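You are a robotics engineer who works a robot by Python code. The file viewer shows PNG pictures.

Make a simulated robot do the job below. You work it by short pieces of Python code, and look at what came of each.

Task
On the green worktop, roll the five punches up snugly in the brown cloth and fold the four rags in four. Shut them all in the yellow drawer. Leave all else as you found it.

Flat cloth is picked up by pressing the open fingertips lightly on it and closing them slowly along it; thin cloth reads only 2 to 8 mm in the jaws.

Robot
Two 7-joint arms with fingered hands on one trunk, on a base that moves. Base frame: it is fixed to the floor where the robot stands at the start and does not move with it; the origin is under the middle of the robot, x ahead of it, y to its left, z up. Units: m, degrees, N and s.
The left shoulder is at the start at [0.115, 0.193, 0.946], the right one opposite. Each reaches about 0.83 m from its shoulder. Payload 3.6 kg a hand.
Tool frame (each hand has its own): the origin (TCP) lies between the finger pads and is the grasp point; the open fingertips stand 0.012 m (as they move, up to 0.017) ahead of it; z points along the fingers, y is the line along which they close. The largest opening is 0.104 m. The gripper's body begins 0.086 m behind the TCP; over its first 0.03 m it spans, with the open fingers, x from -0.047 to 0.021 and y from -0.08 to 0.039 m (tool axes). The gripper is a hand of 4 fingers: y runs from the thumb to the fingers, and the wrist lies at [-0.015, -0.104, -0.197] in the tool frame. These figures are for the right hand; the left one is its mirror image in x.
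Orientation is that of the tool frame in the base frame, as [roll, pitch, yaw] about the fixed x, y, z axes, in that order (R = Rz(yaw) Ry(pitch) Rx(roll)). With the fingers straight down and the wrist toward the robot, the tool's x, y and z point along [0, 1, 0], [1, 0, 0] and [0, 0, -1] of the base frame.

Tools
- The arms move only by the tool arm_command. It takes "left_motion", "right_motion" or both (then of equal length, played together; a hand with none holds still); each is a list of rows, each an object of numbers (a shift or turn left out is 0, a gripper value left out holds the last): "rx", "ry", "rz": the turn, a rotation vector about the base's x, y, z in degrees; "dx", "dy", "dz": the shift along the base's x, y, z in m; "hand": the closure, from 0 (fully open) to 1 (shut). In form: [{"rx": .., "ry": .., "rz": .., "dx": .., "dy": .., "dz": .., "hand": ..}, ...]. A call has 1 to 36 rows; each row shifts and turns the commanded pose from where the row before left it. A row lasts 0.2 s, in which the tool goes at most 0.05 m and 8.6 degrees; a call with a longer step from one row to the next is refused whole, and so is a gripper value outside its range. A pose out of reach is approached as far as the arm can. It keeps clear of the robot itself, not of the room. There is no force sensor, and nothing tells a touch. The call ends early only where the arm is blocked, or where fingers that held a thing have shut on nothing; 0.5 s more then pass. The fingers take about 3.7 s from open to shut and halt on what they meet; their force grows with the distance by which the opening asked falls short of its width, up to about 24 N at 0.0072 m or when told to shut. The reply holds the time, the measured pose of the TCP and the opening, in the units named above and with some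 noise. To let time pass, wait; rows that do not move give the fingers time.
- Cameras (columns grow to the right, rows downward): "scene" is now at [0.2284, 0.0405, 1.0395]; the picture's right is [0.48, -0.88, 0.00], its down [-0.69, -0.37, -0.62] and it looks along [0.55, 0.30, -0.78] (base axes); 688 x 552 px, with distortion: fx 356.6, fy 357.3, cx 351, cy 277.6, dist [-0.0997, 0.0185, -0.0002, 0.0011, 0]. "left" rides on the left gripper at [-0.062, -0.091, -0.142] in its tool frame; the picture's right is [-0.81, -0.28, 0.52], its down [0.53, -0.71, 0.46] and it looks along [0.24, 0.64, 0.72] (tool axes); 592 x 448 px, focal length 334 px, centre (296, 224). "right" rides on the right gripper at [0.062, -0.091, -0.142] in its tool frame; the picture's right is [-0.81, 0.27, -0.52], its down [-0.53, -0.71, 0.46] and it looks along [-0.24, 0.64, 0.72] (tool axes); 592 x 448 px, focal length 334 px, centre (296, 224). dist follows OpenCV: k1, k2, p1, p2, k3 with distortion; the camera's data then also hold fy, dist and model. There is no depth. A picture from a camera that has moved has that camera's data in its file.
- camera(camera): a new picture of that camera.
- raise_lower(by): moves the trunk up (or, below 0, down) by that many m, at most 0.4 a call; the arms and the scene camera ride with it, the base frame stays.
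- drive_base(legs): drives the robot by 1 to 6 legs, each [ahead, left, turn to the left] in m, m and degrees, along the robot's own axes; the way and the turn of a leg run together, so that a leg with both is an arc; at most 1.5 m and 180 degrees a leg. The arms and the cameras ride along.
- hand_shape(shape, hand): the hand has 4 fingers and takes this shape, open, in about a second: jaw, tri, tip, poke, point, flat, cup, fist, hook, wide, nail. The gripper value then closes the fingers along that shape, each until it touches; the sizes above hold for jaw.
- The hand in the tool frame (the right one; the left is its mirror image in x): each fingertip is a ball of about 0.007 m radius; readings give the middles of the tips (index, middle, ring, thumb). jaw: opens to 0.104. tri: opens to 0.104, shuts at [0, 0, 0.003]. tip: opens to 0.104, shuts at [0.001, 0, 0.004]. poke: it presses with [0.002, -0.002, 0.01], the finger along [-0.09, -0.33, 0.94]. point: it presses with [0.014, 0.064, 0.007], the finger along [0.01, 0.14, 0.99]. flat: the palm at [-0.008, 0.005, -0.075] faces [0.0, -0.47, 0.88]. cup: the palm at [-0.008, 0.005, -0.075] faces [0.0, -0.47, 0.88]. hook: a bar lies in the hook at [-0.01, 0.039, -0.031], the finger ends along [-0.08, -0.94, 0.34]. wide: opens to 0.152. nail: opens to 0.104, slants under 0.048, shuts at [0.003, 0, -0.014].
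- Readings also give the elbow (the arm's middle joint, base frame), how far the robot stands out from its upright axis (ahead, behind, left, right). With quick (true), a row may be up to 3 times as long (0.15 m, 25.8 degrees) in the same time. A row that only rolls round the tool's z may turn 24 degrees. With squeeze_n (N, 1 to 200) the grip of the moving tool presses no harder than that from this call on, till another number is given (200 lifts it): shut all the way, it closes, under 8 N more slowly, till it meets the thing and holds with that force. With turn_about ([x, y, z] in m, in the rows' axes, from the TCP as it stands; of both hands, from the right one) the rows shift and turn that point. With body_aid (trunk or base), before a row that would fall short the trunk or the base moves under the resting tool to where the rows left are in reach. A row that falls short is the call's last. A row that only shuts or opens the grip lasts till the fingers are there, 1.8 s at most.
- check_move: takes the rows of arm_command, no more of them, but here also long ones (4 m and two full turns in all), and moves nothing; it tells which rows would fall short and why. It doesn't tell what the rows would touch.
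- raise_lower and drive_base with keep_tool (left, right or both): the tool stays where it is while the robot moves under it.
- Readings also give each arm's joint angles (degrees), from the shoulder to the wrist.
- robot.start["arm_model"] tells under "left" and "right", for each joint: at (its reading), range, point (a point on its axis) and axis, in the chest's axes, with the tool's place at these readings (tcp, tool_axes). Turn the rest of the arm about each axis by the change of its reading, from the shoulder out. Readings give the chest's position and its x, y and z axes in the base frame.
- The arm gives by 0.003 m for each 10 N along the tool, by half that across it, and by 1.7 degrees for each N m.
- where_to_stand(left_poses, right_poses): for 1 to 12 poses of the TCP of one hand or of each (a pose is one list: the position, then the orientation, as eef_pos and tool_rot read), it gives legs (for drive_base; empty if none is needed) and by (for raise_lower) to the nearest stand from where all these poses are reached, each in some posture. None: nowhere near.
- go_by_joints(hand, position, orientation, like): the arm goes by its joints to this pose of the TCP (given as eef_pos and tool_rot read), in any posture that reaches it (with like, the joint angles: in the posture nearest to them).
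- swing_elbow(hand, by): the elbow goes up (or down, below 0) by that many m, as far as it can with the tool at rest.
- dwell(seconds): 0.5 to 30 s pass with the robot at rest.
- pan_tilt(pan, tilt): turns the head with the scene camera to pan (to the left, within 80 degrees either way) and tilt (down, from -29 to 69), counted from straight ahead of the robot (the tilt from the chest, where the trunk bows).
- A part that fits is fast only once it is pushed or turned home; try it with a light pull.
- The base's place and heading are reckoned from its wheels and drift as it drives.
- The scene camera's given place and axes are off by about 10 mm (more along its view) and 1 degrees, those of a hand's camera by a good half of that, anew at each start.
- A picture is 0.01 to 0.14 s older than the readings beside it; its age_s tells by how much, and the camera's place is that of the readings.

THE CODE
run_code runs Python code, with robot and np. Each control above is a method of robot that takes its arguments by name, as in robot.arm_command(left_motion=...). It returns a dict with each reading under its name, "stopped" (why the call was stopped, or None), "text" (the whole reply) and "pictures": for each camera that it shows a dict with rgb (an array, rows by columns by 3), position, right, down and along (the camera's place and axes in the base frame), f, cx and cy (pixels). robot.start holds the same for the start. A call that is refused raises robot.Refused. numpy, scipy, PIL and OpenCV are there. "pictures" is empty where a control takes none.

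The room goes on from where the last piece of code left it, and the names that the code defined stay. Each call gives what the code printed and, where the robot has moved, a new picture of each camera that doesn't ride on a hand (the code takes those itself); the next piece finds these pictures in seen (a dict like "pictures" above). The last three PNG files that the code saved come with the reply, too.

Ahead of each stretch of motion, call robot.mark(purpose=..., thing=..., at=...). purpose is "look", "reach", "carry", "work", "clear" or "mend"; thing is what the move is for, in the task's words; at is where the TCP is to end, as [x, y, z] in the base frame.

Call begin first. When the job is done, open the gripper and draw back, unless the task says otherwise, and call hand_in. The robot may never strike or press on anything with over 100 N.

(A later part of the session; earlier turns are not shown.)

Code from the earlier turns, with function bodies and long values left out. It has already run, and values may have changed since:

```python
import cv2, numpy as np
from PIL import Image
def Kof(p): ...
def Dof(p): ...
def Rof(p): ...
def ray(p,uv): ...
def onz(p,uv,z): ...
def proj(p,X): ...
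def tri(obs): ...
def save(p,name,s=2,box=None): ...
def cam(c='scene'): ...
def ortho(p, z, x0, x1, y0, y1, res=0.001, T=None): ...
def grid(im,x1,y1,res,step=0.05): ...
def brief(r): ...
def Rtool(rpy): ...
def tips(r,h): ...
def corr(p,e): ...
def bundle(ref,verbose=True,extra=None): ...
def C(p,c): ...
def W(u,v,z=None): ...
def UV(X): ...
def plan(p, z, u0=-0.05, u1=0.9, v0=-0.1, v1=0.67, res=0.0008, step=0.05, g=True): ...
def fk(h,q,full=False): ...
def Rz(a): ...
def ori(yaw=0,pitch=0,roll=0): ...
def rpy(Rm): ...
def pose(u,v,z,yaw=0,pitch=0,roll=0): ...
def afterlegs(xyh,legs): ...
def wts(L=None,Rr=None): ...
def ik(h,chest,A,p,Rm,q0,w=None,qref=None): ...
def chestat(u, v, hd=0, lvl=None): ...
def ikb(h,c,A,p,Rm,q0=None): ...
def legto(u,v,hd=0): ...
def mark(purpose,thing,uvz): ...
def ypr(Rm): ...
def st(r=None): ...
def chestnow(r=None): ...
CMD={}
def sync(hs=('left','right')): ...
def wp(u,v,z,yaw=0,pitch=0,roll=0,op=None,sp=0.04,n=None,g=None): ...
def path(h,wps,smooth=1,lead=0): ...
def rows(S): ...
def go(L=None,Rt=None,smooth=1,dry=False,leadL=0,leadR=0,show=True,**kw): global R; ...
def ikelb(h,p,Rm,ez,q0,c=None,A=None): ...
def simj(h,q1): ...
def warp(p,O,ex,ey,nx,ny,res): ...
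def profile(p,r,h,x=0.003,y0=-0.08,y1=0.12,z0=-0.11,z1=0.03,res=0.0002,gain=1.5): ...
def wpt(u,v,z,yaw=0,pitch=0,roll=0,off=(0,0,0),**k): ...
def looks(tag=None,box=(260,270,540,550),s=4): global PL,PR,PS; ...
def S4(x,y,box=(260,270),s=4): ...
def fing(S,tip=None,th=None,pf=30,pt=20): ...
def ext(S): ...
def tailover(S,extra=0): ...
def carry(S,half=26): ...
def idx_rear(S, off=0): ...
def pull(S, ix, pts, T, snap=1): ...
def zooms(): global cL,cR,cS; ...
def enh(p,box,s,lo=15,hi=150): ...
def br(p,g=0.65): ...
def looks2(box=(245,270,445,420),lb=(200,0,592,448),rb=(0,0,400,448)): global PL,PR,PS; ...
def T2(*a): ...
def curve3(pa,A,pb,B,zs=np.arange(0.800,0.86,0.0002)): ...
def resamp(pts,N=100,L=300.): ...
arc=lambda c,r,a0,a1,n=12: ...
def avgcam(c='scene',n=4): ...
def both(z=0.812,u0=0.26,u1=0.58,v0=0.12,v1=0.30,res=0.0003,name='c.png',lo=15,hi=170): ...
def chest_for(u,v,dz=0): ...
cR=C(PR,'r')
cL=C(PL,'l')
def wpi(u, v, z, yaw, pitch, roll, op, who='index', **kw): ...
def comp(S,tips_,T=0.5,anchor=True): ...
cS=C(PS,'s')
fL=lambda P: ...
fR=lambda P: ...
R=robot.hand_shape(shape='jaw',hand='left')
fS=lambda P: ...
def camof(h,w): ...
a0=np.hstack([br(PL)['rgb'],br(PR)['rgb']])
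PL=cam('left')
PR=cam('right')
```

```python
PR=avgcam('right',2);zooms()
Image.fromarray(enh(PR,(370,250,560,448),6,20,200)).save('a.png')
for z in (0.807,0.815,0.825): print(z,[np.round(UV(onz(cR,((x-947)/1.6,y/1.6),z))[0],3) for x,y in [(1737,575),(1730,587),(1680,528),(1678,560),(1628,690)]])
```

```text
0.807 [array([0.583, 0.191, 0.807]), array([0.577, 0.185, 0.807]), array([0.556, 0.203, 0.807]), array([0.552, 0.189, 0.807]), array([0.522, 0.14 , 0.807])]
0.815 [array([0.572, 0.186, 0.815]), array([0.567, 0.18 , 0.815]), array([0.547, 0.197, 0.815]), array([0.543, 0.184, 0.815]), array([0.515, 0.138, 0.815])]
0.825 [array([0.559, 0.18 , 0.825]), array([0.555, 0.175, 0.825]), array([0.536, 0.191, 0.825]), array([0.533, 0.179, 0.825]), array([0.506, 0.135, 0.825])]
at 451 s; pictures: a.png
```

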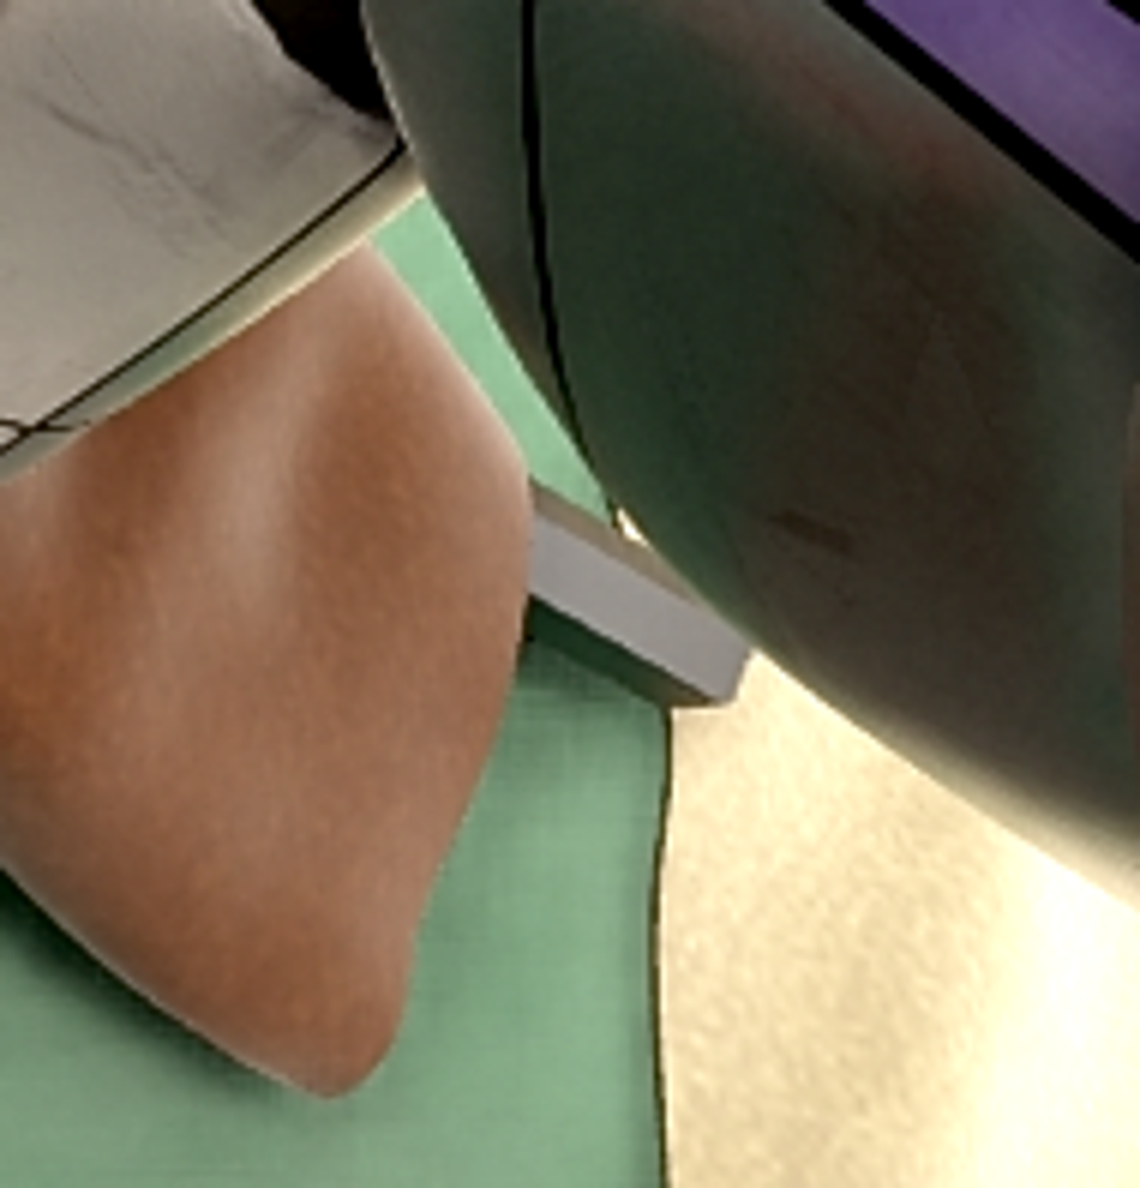

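```python
mark('mend','roll with the punch that slid out',(0.44,0.195,0.87))
go(L=[wp(0.325,0.208,0.838,-36,0,g=1,n=6)],Rt=[wp(0.440,0.195,0.8155,-8,1.5,-5,op=0.02,n=6)],squeeze_n=12,show=False)
go(L=[wp(0.322,0.207,0.822,-30,0,g=1,n=6),wp(0.322,0.207,0.822,-30,0,op=0.035,n=7)],Rt=[wp(0.440,0.195,0.8165,-8,1.5,-5,op=0.035,n=3),wp(0.440,0.195,0.8165,-8,1.5,-5,op=0.092,n=10)],squeeze_n=12,show=False)
go(L=[wp(0.318,0.207,0.855,-34,0,op=0.05,n=4),wp(0.25,0.225,0.875,-72,0,op=0.05,n=8)],Rt=[wp(0.442,0.195,0.862,-6,1,-3,op=0.096,n=5),wp(0.54,0.20,0.885,30,0,0,op=0.06,n=7)],squeeze_n=12)
PS=avgcam('scene',2);PL=avgcam('left',3);PR=avgcam('right',3);zooms()
save(np.hstack([br(PL)['rgb'],br(PR)['rgb']]),'a.png',1.6)
Image.fromarray(enh(PS,(260,270,470,385),6,10,200)).save('b.png')
```

```text
left uvz [0.2502 0.2245 0.873 ] ypr [-71.8   0.1  -0. ] open 0.0481 jaw q [ 59.  38. -39.  85.  77. -71. -48.] elb [ 0.04 -0.06  1.05]
right uvz [0.5396 0.2004 0.8831] ypr [30.2  0.4  0. ] open 0.065 jaw q [ 57.  47. -52. 111.  43. -61.  23.] elb [ 0.81 -0.09  1.07]
t 460.4 base [ 0.4035 -0.287 ] 0.3 chest [ 0.4063 -0.2568  1.2486]
 err left [ 0.2 -0.5 -2. ] tips z [0.8616 0.8625 0.8659 0.8635]
 err right [-0.4  0.4 -1.9] tips z [0.8731 0.8713 0.8763 0.873 ]
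at 460 s; pictures: scene, a.png, b.png
```

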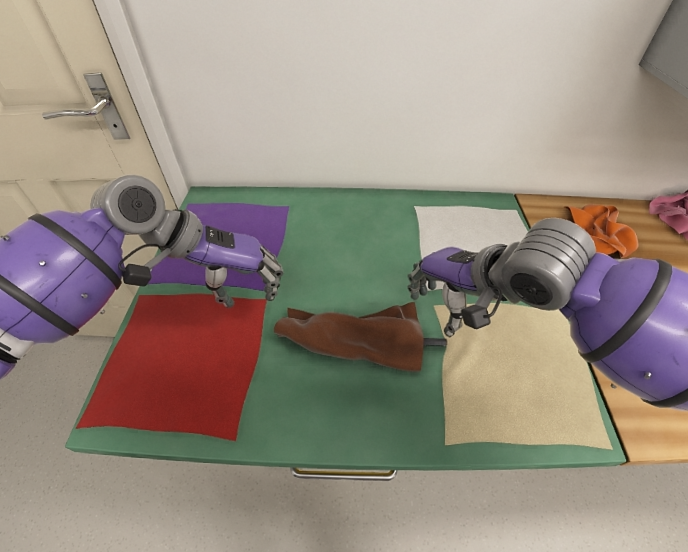

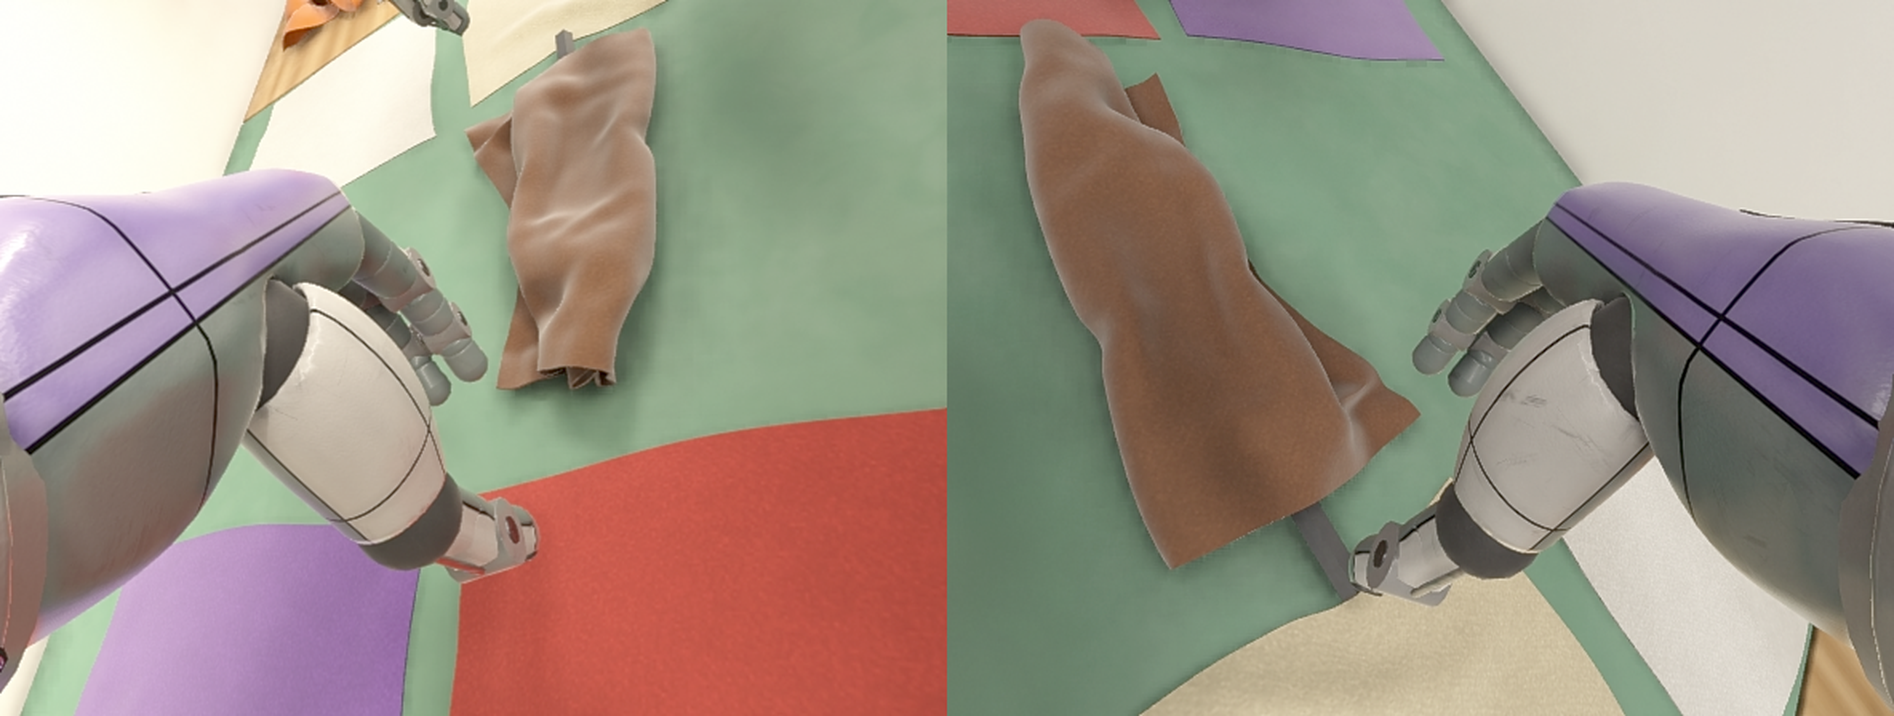

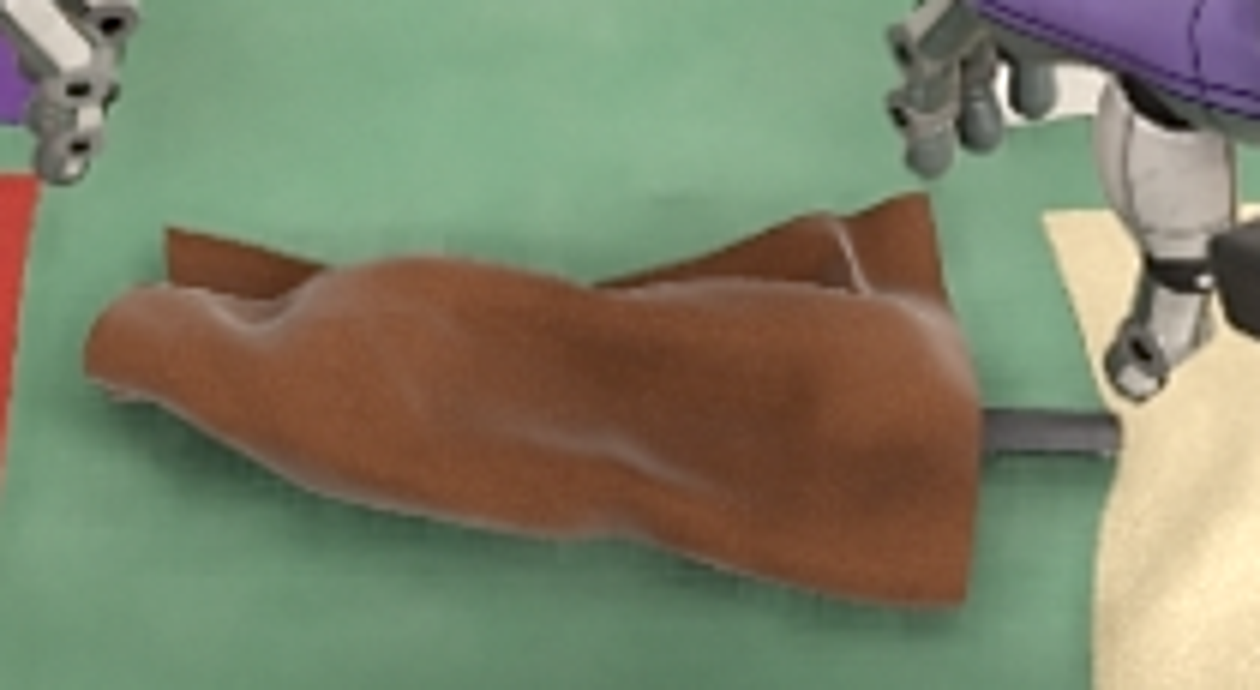

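```python
both(z=0.807,u0=0.26,u1=0.62,v0=0.12,v1=0.30,res=0.0003)
fS=lambda P:[(260+x/6,270+y/6) for x,y in P]
print('end',T2((cS,fS([(1120,435)])[0]),(cL,(563/1.6,36/1.6))))
for z in (0.807,): print(UV(onz(cS,fS([(1120,435)])[0],z)),UV(onz(cS,fS([(985,432)])[0],z)))
for yaw,pit in [(90,50),(80,50),(70,45),(80,40),(60,50)]:
    print(yaw,pit,end=' ')
    go(Rt=[wpi(0.60,0.188,0.85,yaw,pit,0,0.05,who='thumb',n=12),wpi(0.585,0.188,0.811,yaw,pit,0,0.05,who='thumb',n=4),wpi(0.50,0.19,0.811,yaw,pit,0,0.05,who='thumb',n=8)],dry=True)
```

```text
end (array([0.575 , 0.1873, 0.809 ]), [array([ 0.1, -0.9]), array([1.3, 0.1])])
[[0.5751 0.1868 0.807 ]] [[0.537  0.1872 0.807 ]]
90 50 rows 24 in reach
80 50 rows 24 in reach
70 45 rows 24 in reach
80 40 rows 24 in reach
60 50 rows 24 in reach
at 460 s; pictures: scene, c.png
```

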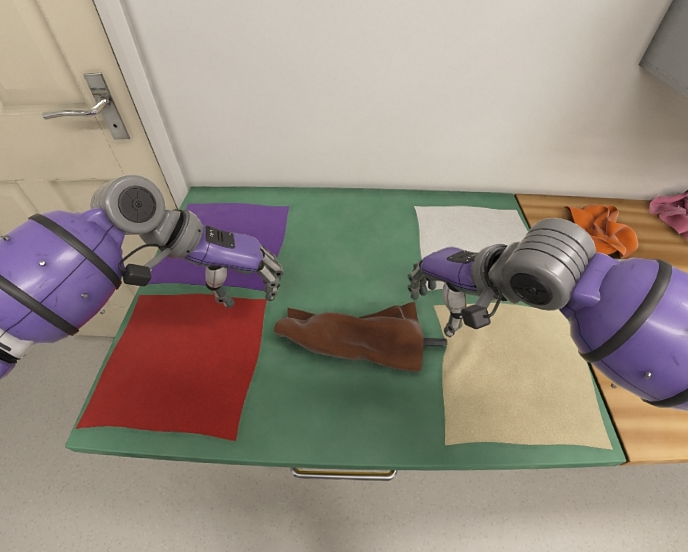

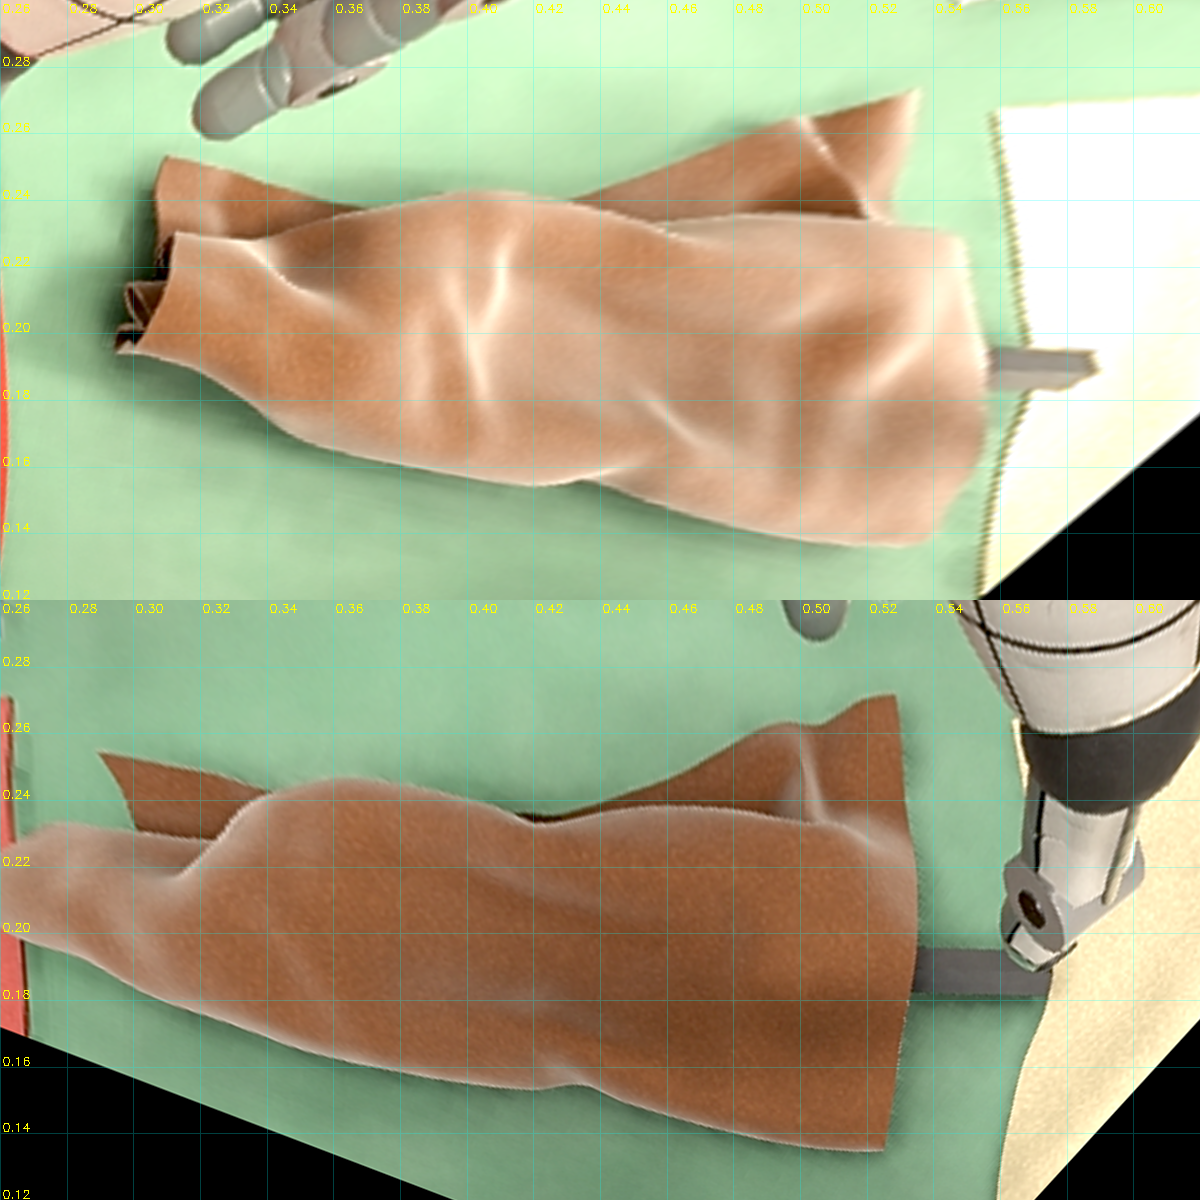

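```python
mark('mend','punch that slid out',(0.57,0.187,0.85))
go(Rt=[wpi(0.595,0.187,0.862,75,32,0,0.05,who='thumb',n=8),wpi(0.592,0.187,0.828,86,45,0,0.05,who='thumb',n=5)],squeeze_n=12)
PS=avgcam('scene',2);PL=avgcam('left',2);PR=avgcam('right',6);zooms()
save(br(PR),'a.png',2)
print(R['right_fingertips'],UV(tips(R,'right')),UV(cR['position']))
```

```text
left uvz [0.2503 0.2246 0.8731] ypr [-71.7   0.   -0.1] open 0.0481 jaw q [ 59.  38. -39.  85.  77. -71. -48.] elb [ 0.04 -0.06  1.05]
right uvz [0.5712 0.1879 0.8509] ypr [86.1 45.2  0.1] open 0.0496 jaw q [  53.   36.  -36.   51.  133.  -83. -109.] elb [ 0.77 -0.08  1.03]
t 463.5 base [ 0.4035 -0.287 ] 0.3 chest [ 0.4063 -0.2569  1.2488]
 err right [-0.7 -0.5 -2.2] tips z [0.8638 0.8637 0.8675 0.8183]
[[0.0058, 0.0323, 0.0043], [-0.0121, 0.0314, 0.0036], [-0.0278, 0.0324, -0.0008], [0.0002, -0.0331, 0.003]] [[0.545  0.1839 0.8708]
 [0.5474 0.2016 0.8707]
 [0.5509 0.2171 0.8745]
 [0.5923 0.1862 0.8253]] [0.7342 0.116  0.8839]
at 463 s; pictures: scene, a.png
```

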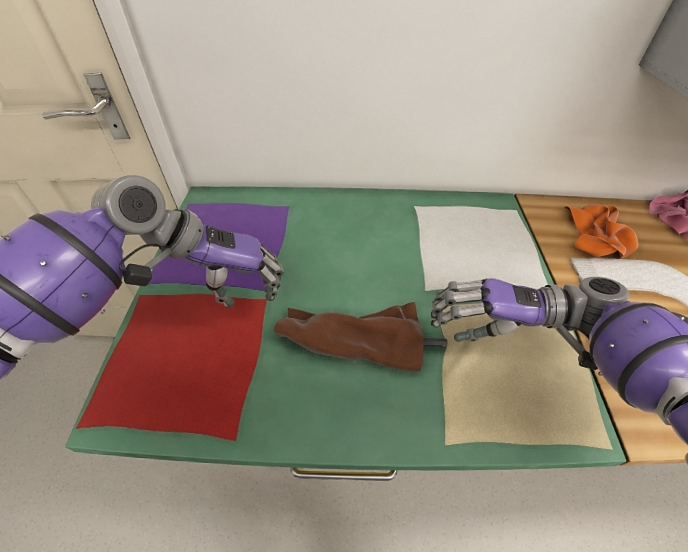

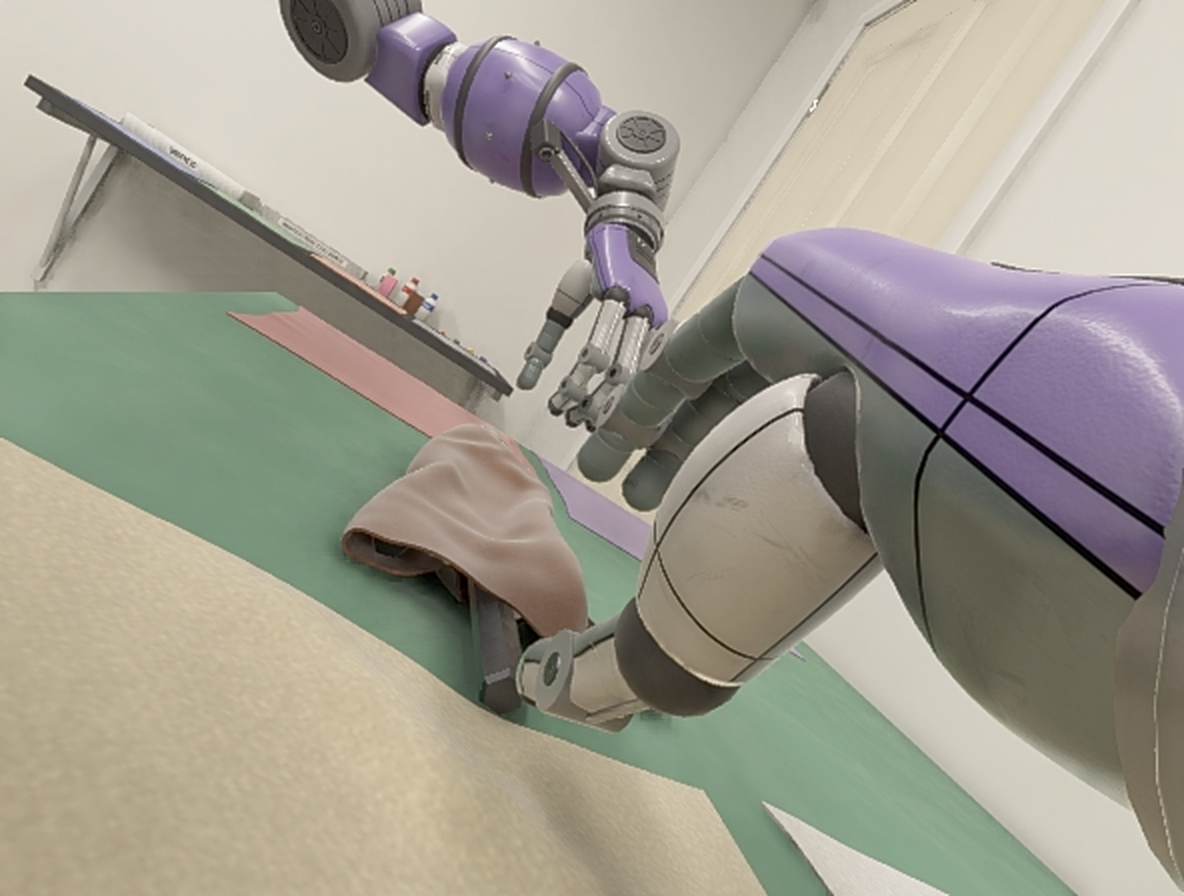

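```python
PR=avgcam('right',12);zooms()
def level(c,center,half,f=1800,lo=10,hi=130,gam=0.7):
    # virtual upright view from the camera's place toward a point
    P=np.array(c['position']);d=center-P;d/=np.linalg.norm(d);r=np.cross(d,[0,0,1]);r/=np.linalg.norm(r);dn=np.cross(d,r)
    xs,ys=np.meshgrid(np.arange(-half[0],half[0]),np.arange(-half[1],half[1]))
    X=P+0.2*(d+xs[...,None]/f*r+ys[...,None]/f*dn);q=proj(c,X.reshape(-1,3)).reshape(*xs.shape,2).astype(np.float32)
    im=cv2.remap(c['rgb'],q[...,0],q[...,1],cv2.INTER_CUBIC).astype(float)
    return (np.clip((im-lo)/(hi-lo),0,1)**gam*255).astype(np.uint8)
Image.fromarray(level(cR,W(0.52,0.187,0.812),(650,400),f=2600)).save('a.png')
```

```text
at 463 s; pictures: a.png
```

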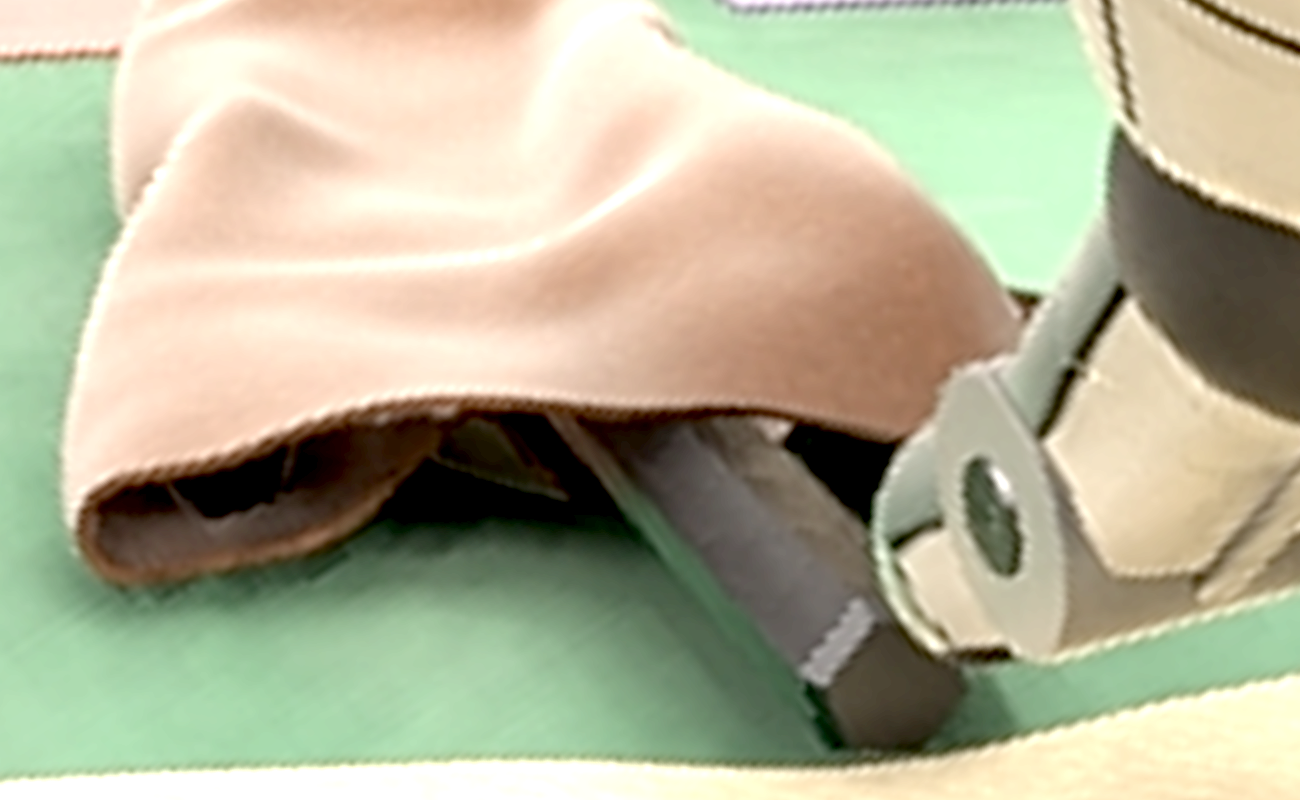

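```python
g=CMD['right'][2];sync(['right']);CMD['right'][2]=g
mark('mend','punch that slid out',(0.525,0.188,0.836))
go(Rt=[wpi(0.587,0.1878,0.8115,86,45,0,0.05,who='thumb',n=4),wpi(0.57,0.1878,0.8108,86,45,0,0.05,who='thumb',n=4),wpi(0.546,0.1878,0.8103,86,45,0,0.05,who='thumb',n=5)],squeeze_n=12)
PS=avgcam('scene',2);PL=avgcam('left',2);PR=avgcam('right',6);zooms()
print(UV(tips(R,'right')))
Image.fromarray(level(cR,W(0.52,0.187,0.812),(650,400),f=2000,hi=170)).save('a.png')
Image.fromarray(enh(PS,(260,270,470,385),6,10,200)).save('b.png')
```

```text
left uvz [0.2504 0.2246 0.8731] ypr [-71.7   0.   -0.1] open 0.0481 jaw q [ 59.  38. -39.  85.  77. -71. -48.] elb [ 0.04 -0.06  1.05]
right uvz [0.5258 0.1896 0.8353] ypr [86.  45.   0.1] open 0.0499 jaw q [  51.   31.  -37.   52.  130.  -78. -108.] elb [ 0.75 -0.08  1.02]
t 466.5 base [ 0.4035 -0.287 ] 0.3 chest [ 0.4063 -0.2568  1.2488]
 err right [-0.1  0.4 -0.1] tips z [0.8481 0.848  0.8518 0.8028]
[[0.4995 0.1856 0.8551]
 [0.5019 0.2034 0.855 ]
 [0.5055 0.2189 0.8588]
 [0.547  0.1879 0.8098]]
at 467 s; pictures: scene, a.png, b.png
```

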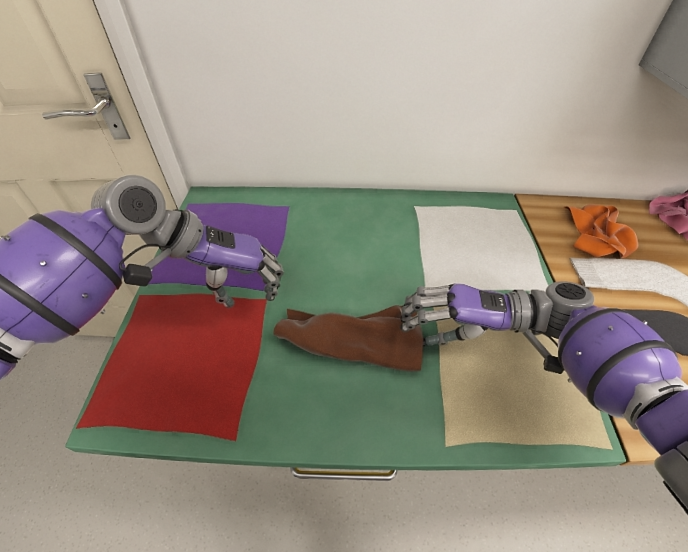

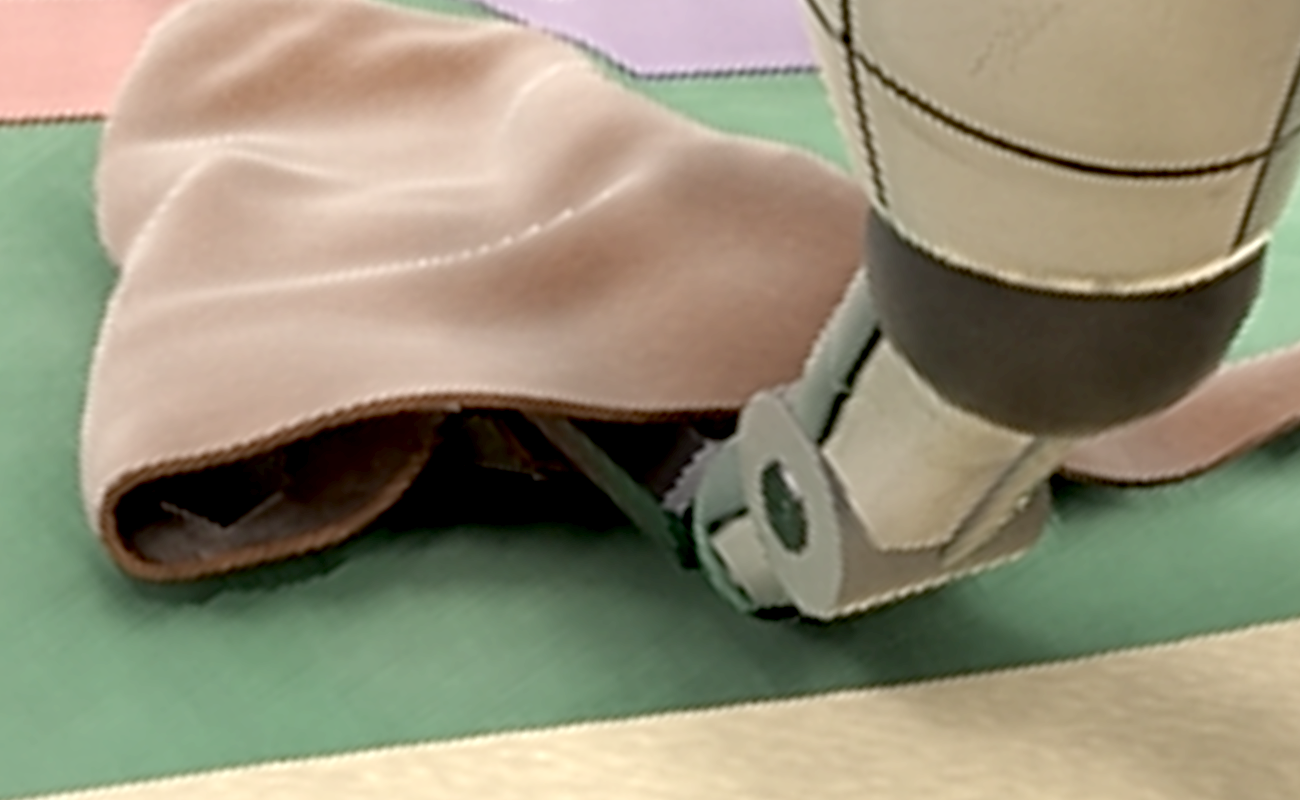

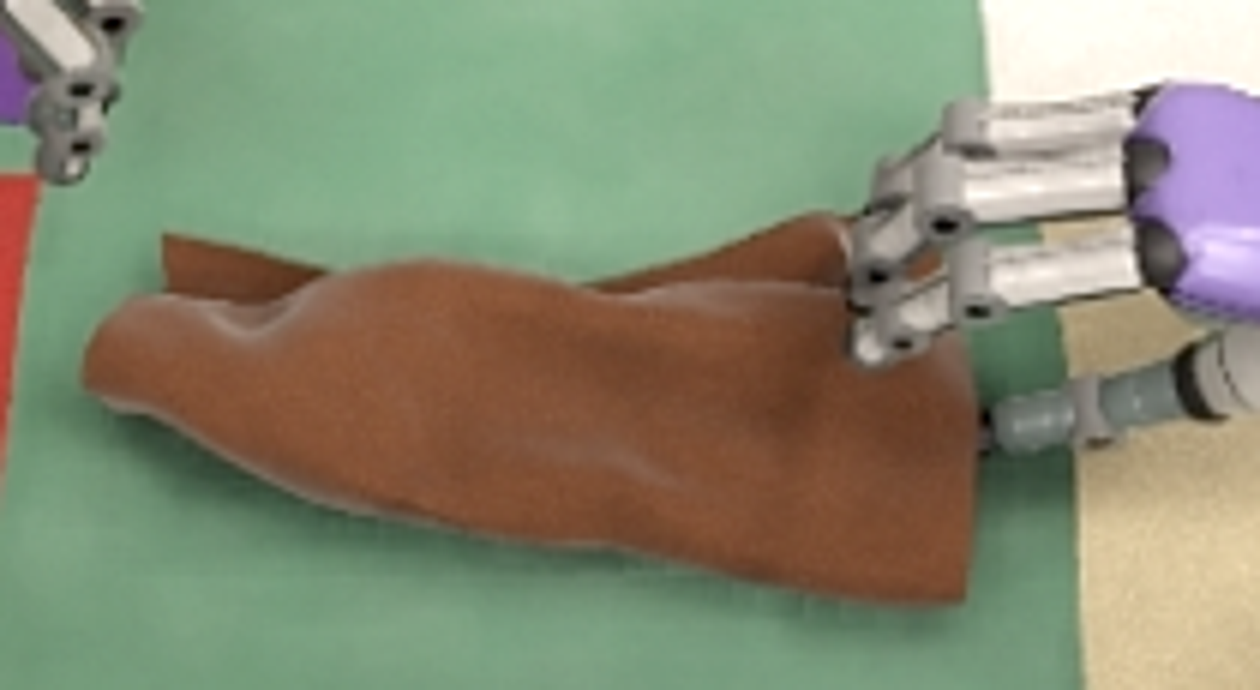

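```python
go(Rt=[wpi(0.528,0.1878,0.8103,86,47,0,0.05,who='thumb',n=5),wpi(0.508,0.1878,0.8112,86,49,0,0.05,who='thumb',n=5)],squeeze_n=12)
PS=avgcam('scene',2);PL=avgcam('left',2);PR=avgcam('right',6);zooms()
print(UV(tips(R,'right')))
Image.fromarray(level(cR,W(0.51,0.187,0.812),(650,400),f=1700,hi=170)).save('a.png')
Image.fromarray(enh(PS,(260,270,470,385),6,10,200)).save('b.png')
Image.fromarray(enh(PL,(280,0,440,260),4,20,200)).save('c.png')
```

```text
left uvz [0.2503 0.2246 0.8731] ypr [-71.7   0.   -0.1] open 0.0481 jaw q [ 59.  38. -39.  85.  77. -71. -48.] elb [ 0.04 -0.06  1.05]
right uvz [0.4893 0.1896 0.8373] ypr [85.8 48.8 -0.5] open 0.0499 jaw q [  51.   28.  -38.   52.  133.  -76. -110.] elb [ 0.73 -0.07  1.01]
t 469.2 base [ 0.4035 -0.287 ] 0.3 chest [ 0.4062 -0.2569  1.2488]
 err right [-0.4  0.5 -0.3] tips z [0.8518 0.8515 0.8551 0.8034]
[[0.4645 0.1856 0.8588]
 [0.4668 0.2033 0.8585]
 [0.4705 0.2189 0.8621]
 [0.5088 0.1879 0.8104]]
at 470 s; pictures: scene, a.png, b.png, c.png
```

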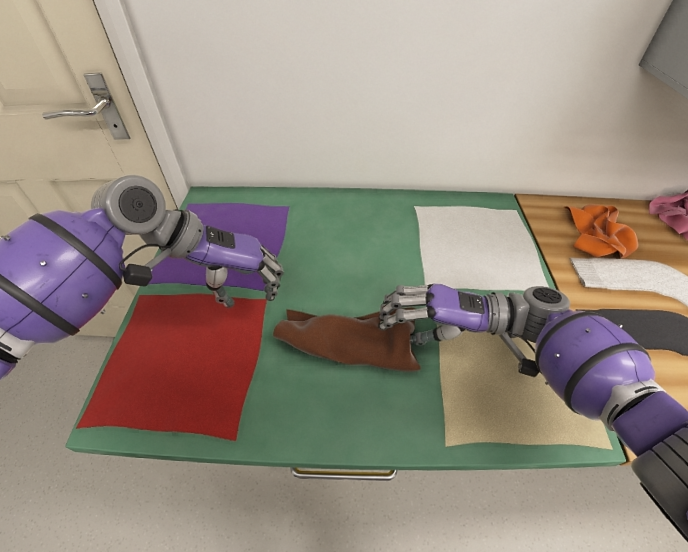

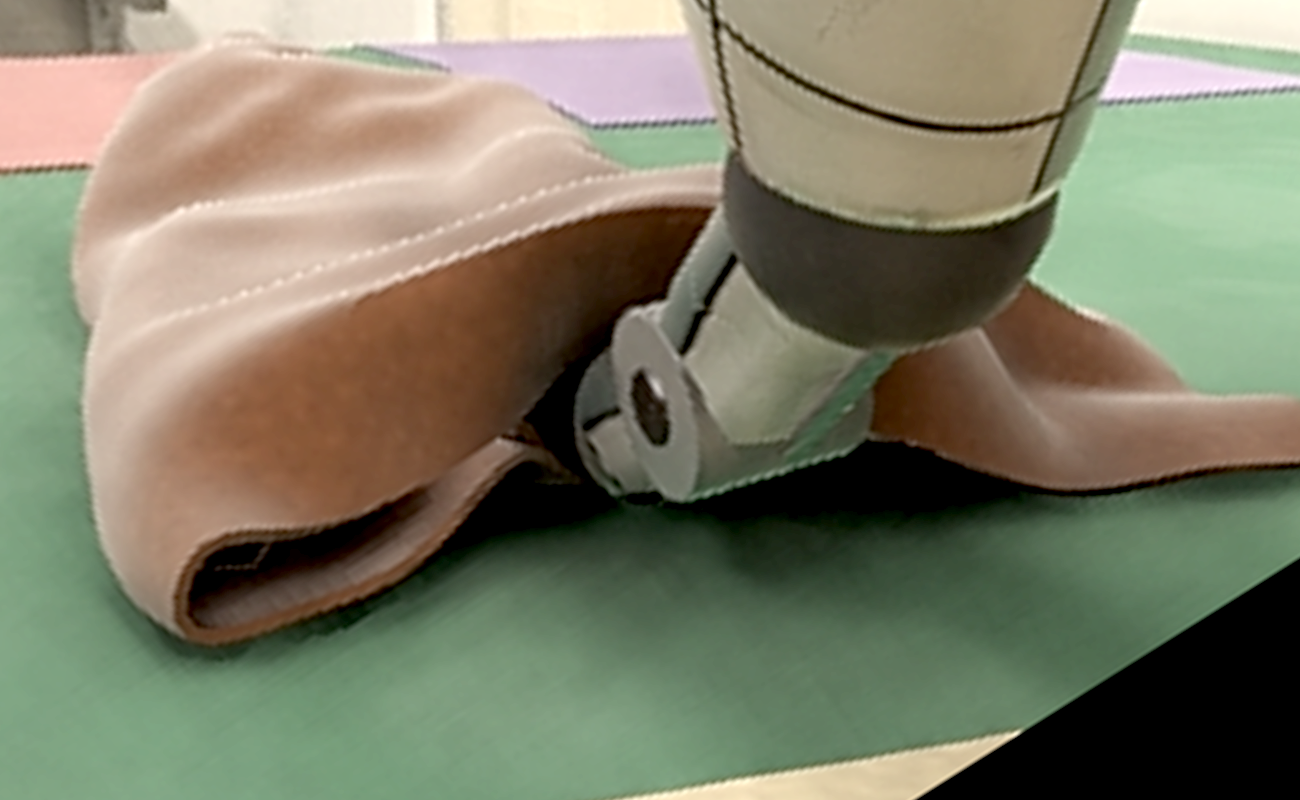

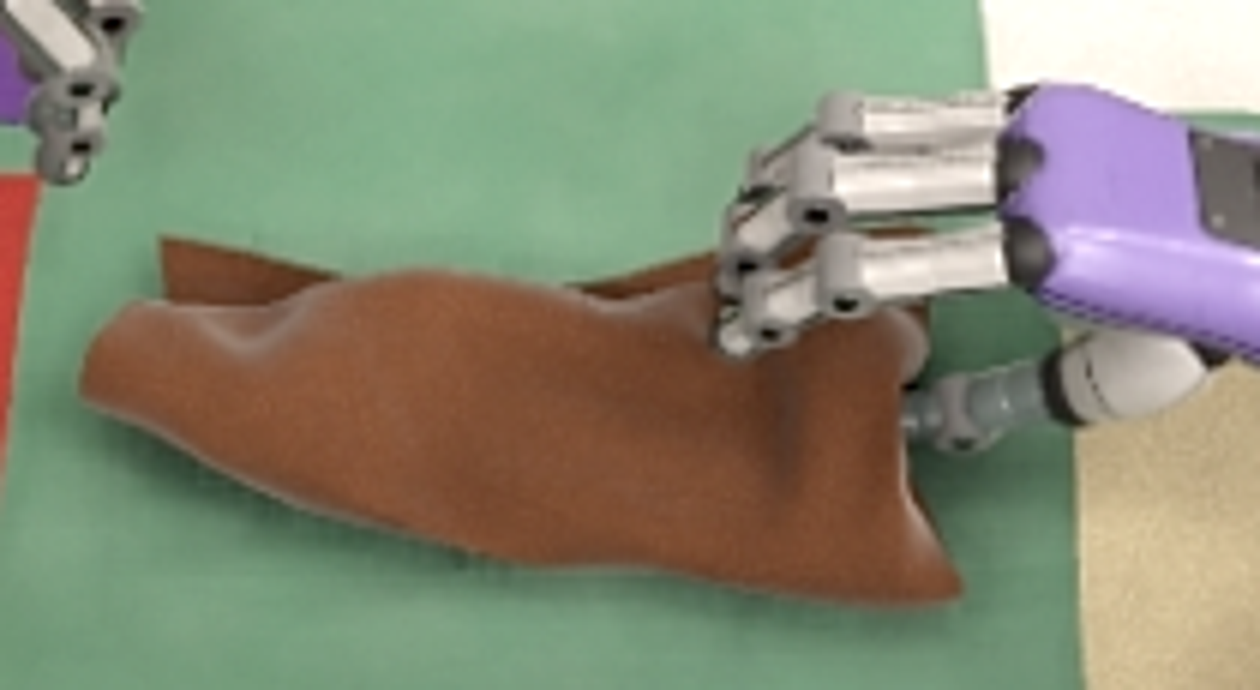

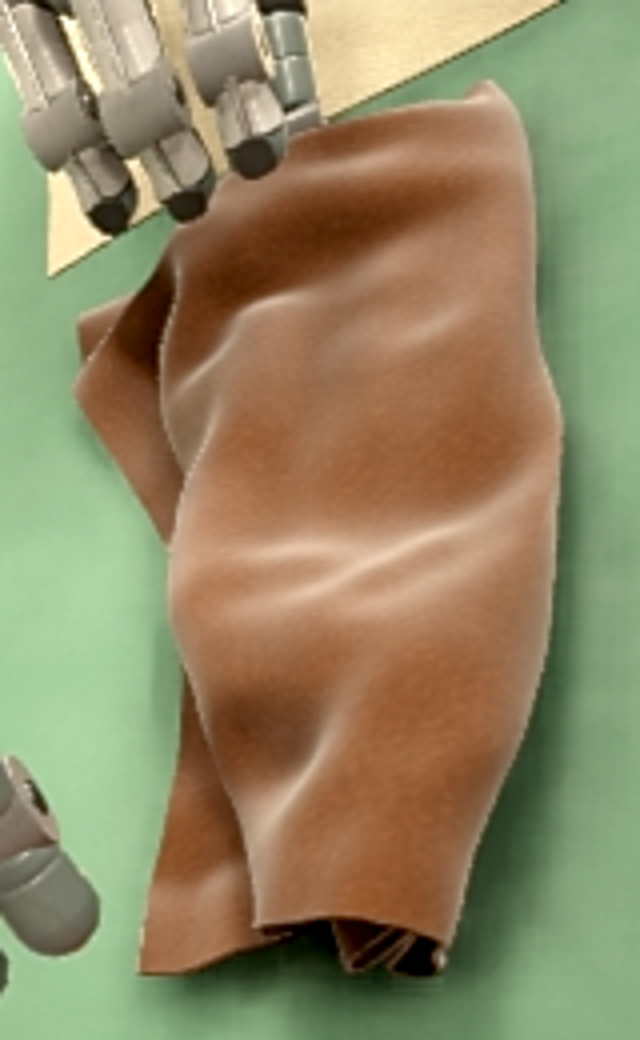

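```python
go(Rt=[wpi(0.498,0.1878,0.8115,86,50,0,0.05,who='thumb',n=3)],squeeze_n=12,show=False)
mark('clear','roll',(0.55,0.205,0.845))
go(Rt=[wpi(0.53,0.189,0.813,86,49,0,0.05,who='thumb',n=3),wpi(0.575,0.215,0.818,86,48,0,0.05,who='thumb',n=4)],squeeze_n=12)
PS=avgcam('scene',2);PL=avgcam('left',2);PR=avgcam('right',12);zooms()
Image.fromarray(level(cR,W(0.51,0.187,0.812),(700,400),f=2400,hi=120,gam=0.6)).save('a.png')
Image.fromarray(enh(PS,(260,270,470,385),6,10,200)).save('b.png')
Image.fromarray(enh(PL,(280,0,440,260),4,20,200)).save('c.png')
```

```text
left uvz [0.2503 0.2246 0.873 ] ypr [-71.7   0.   -0.1] open 0.0481 jaw q [ 59.  38. -39.  85.  77. -71. -48.] elb [ 0.04 -0.06  1.05]
right uvz [0.5561 0.2161 0.8441] ypr [85.8 48.3 -0.2] open 0.0496 jaw q [  62.   26.  -36.   29.  131.  -91. -116.] elb [ 0.72 -0.03  1.04]
t 473.1 base [ 0.4035 -0.287 ] 0.3 chest [ 0.4063 -0.2569  1.2488]
 err right [-0.2 -0.2 -0. ] tips z [0.8584 0.8581 0.8618 0.8104]
at 473 s; pictures: scene, a.png, b.png, c.png
```

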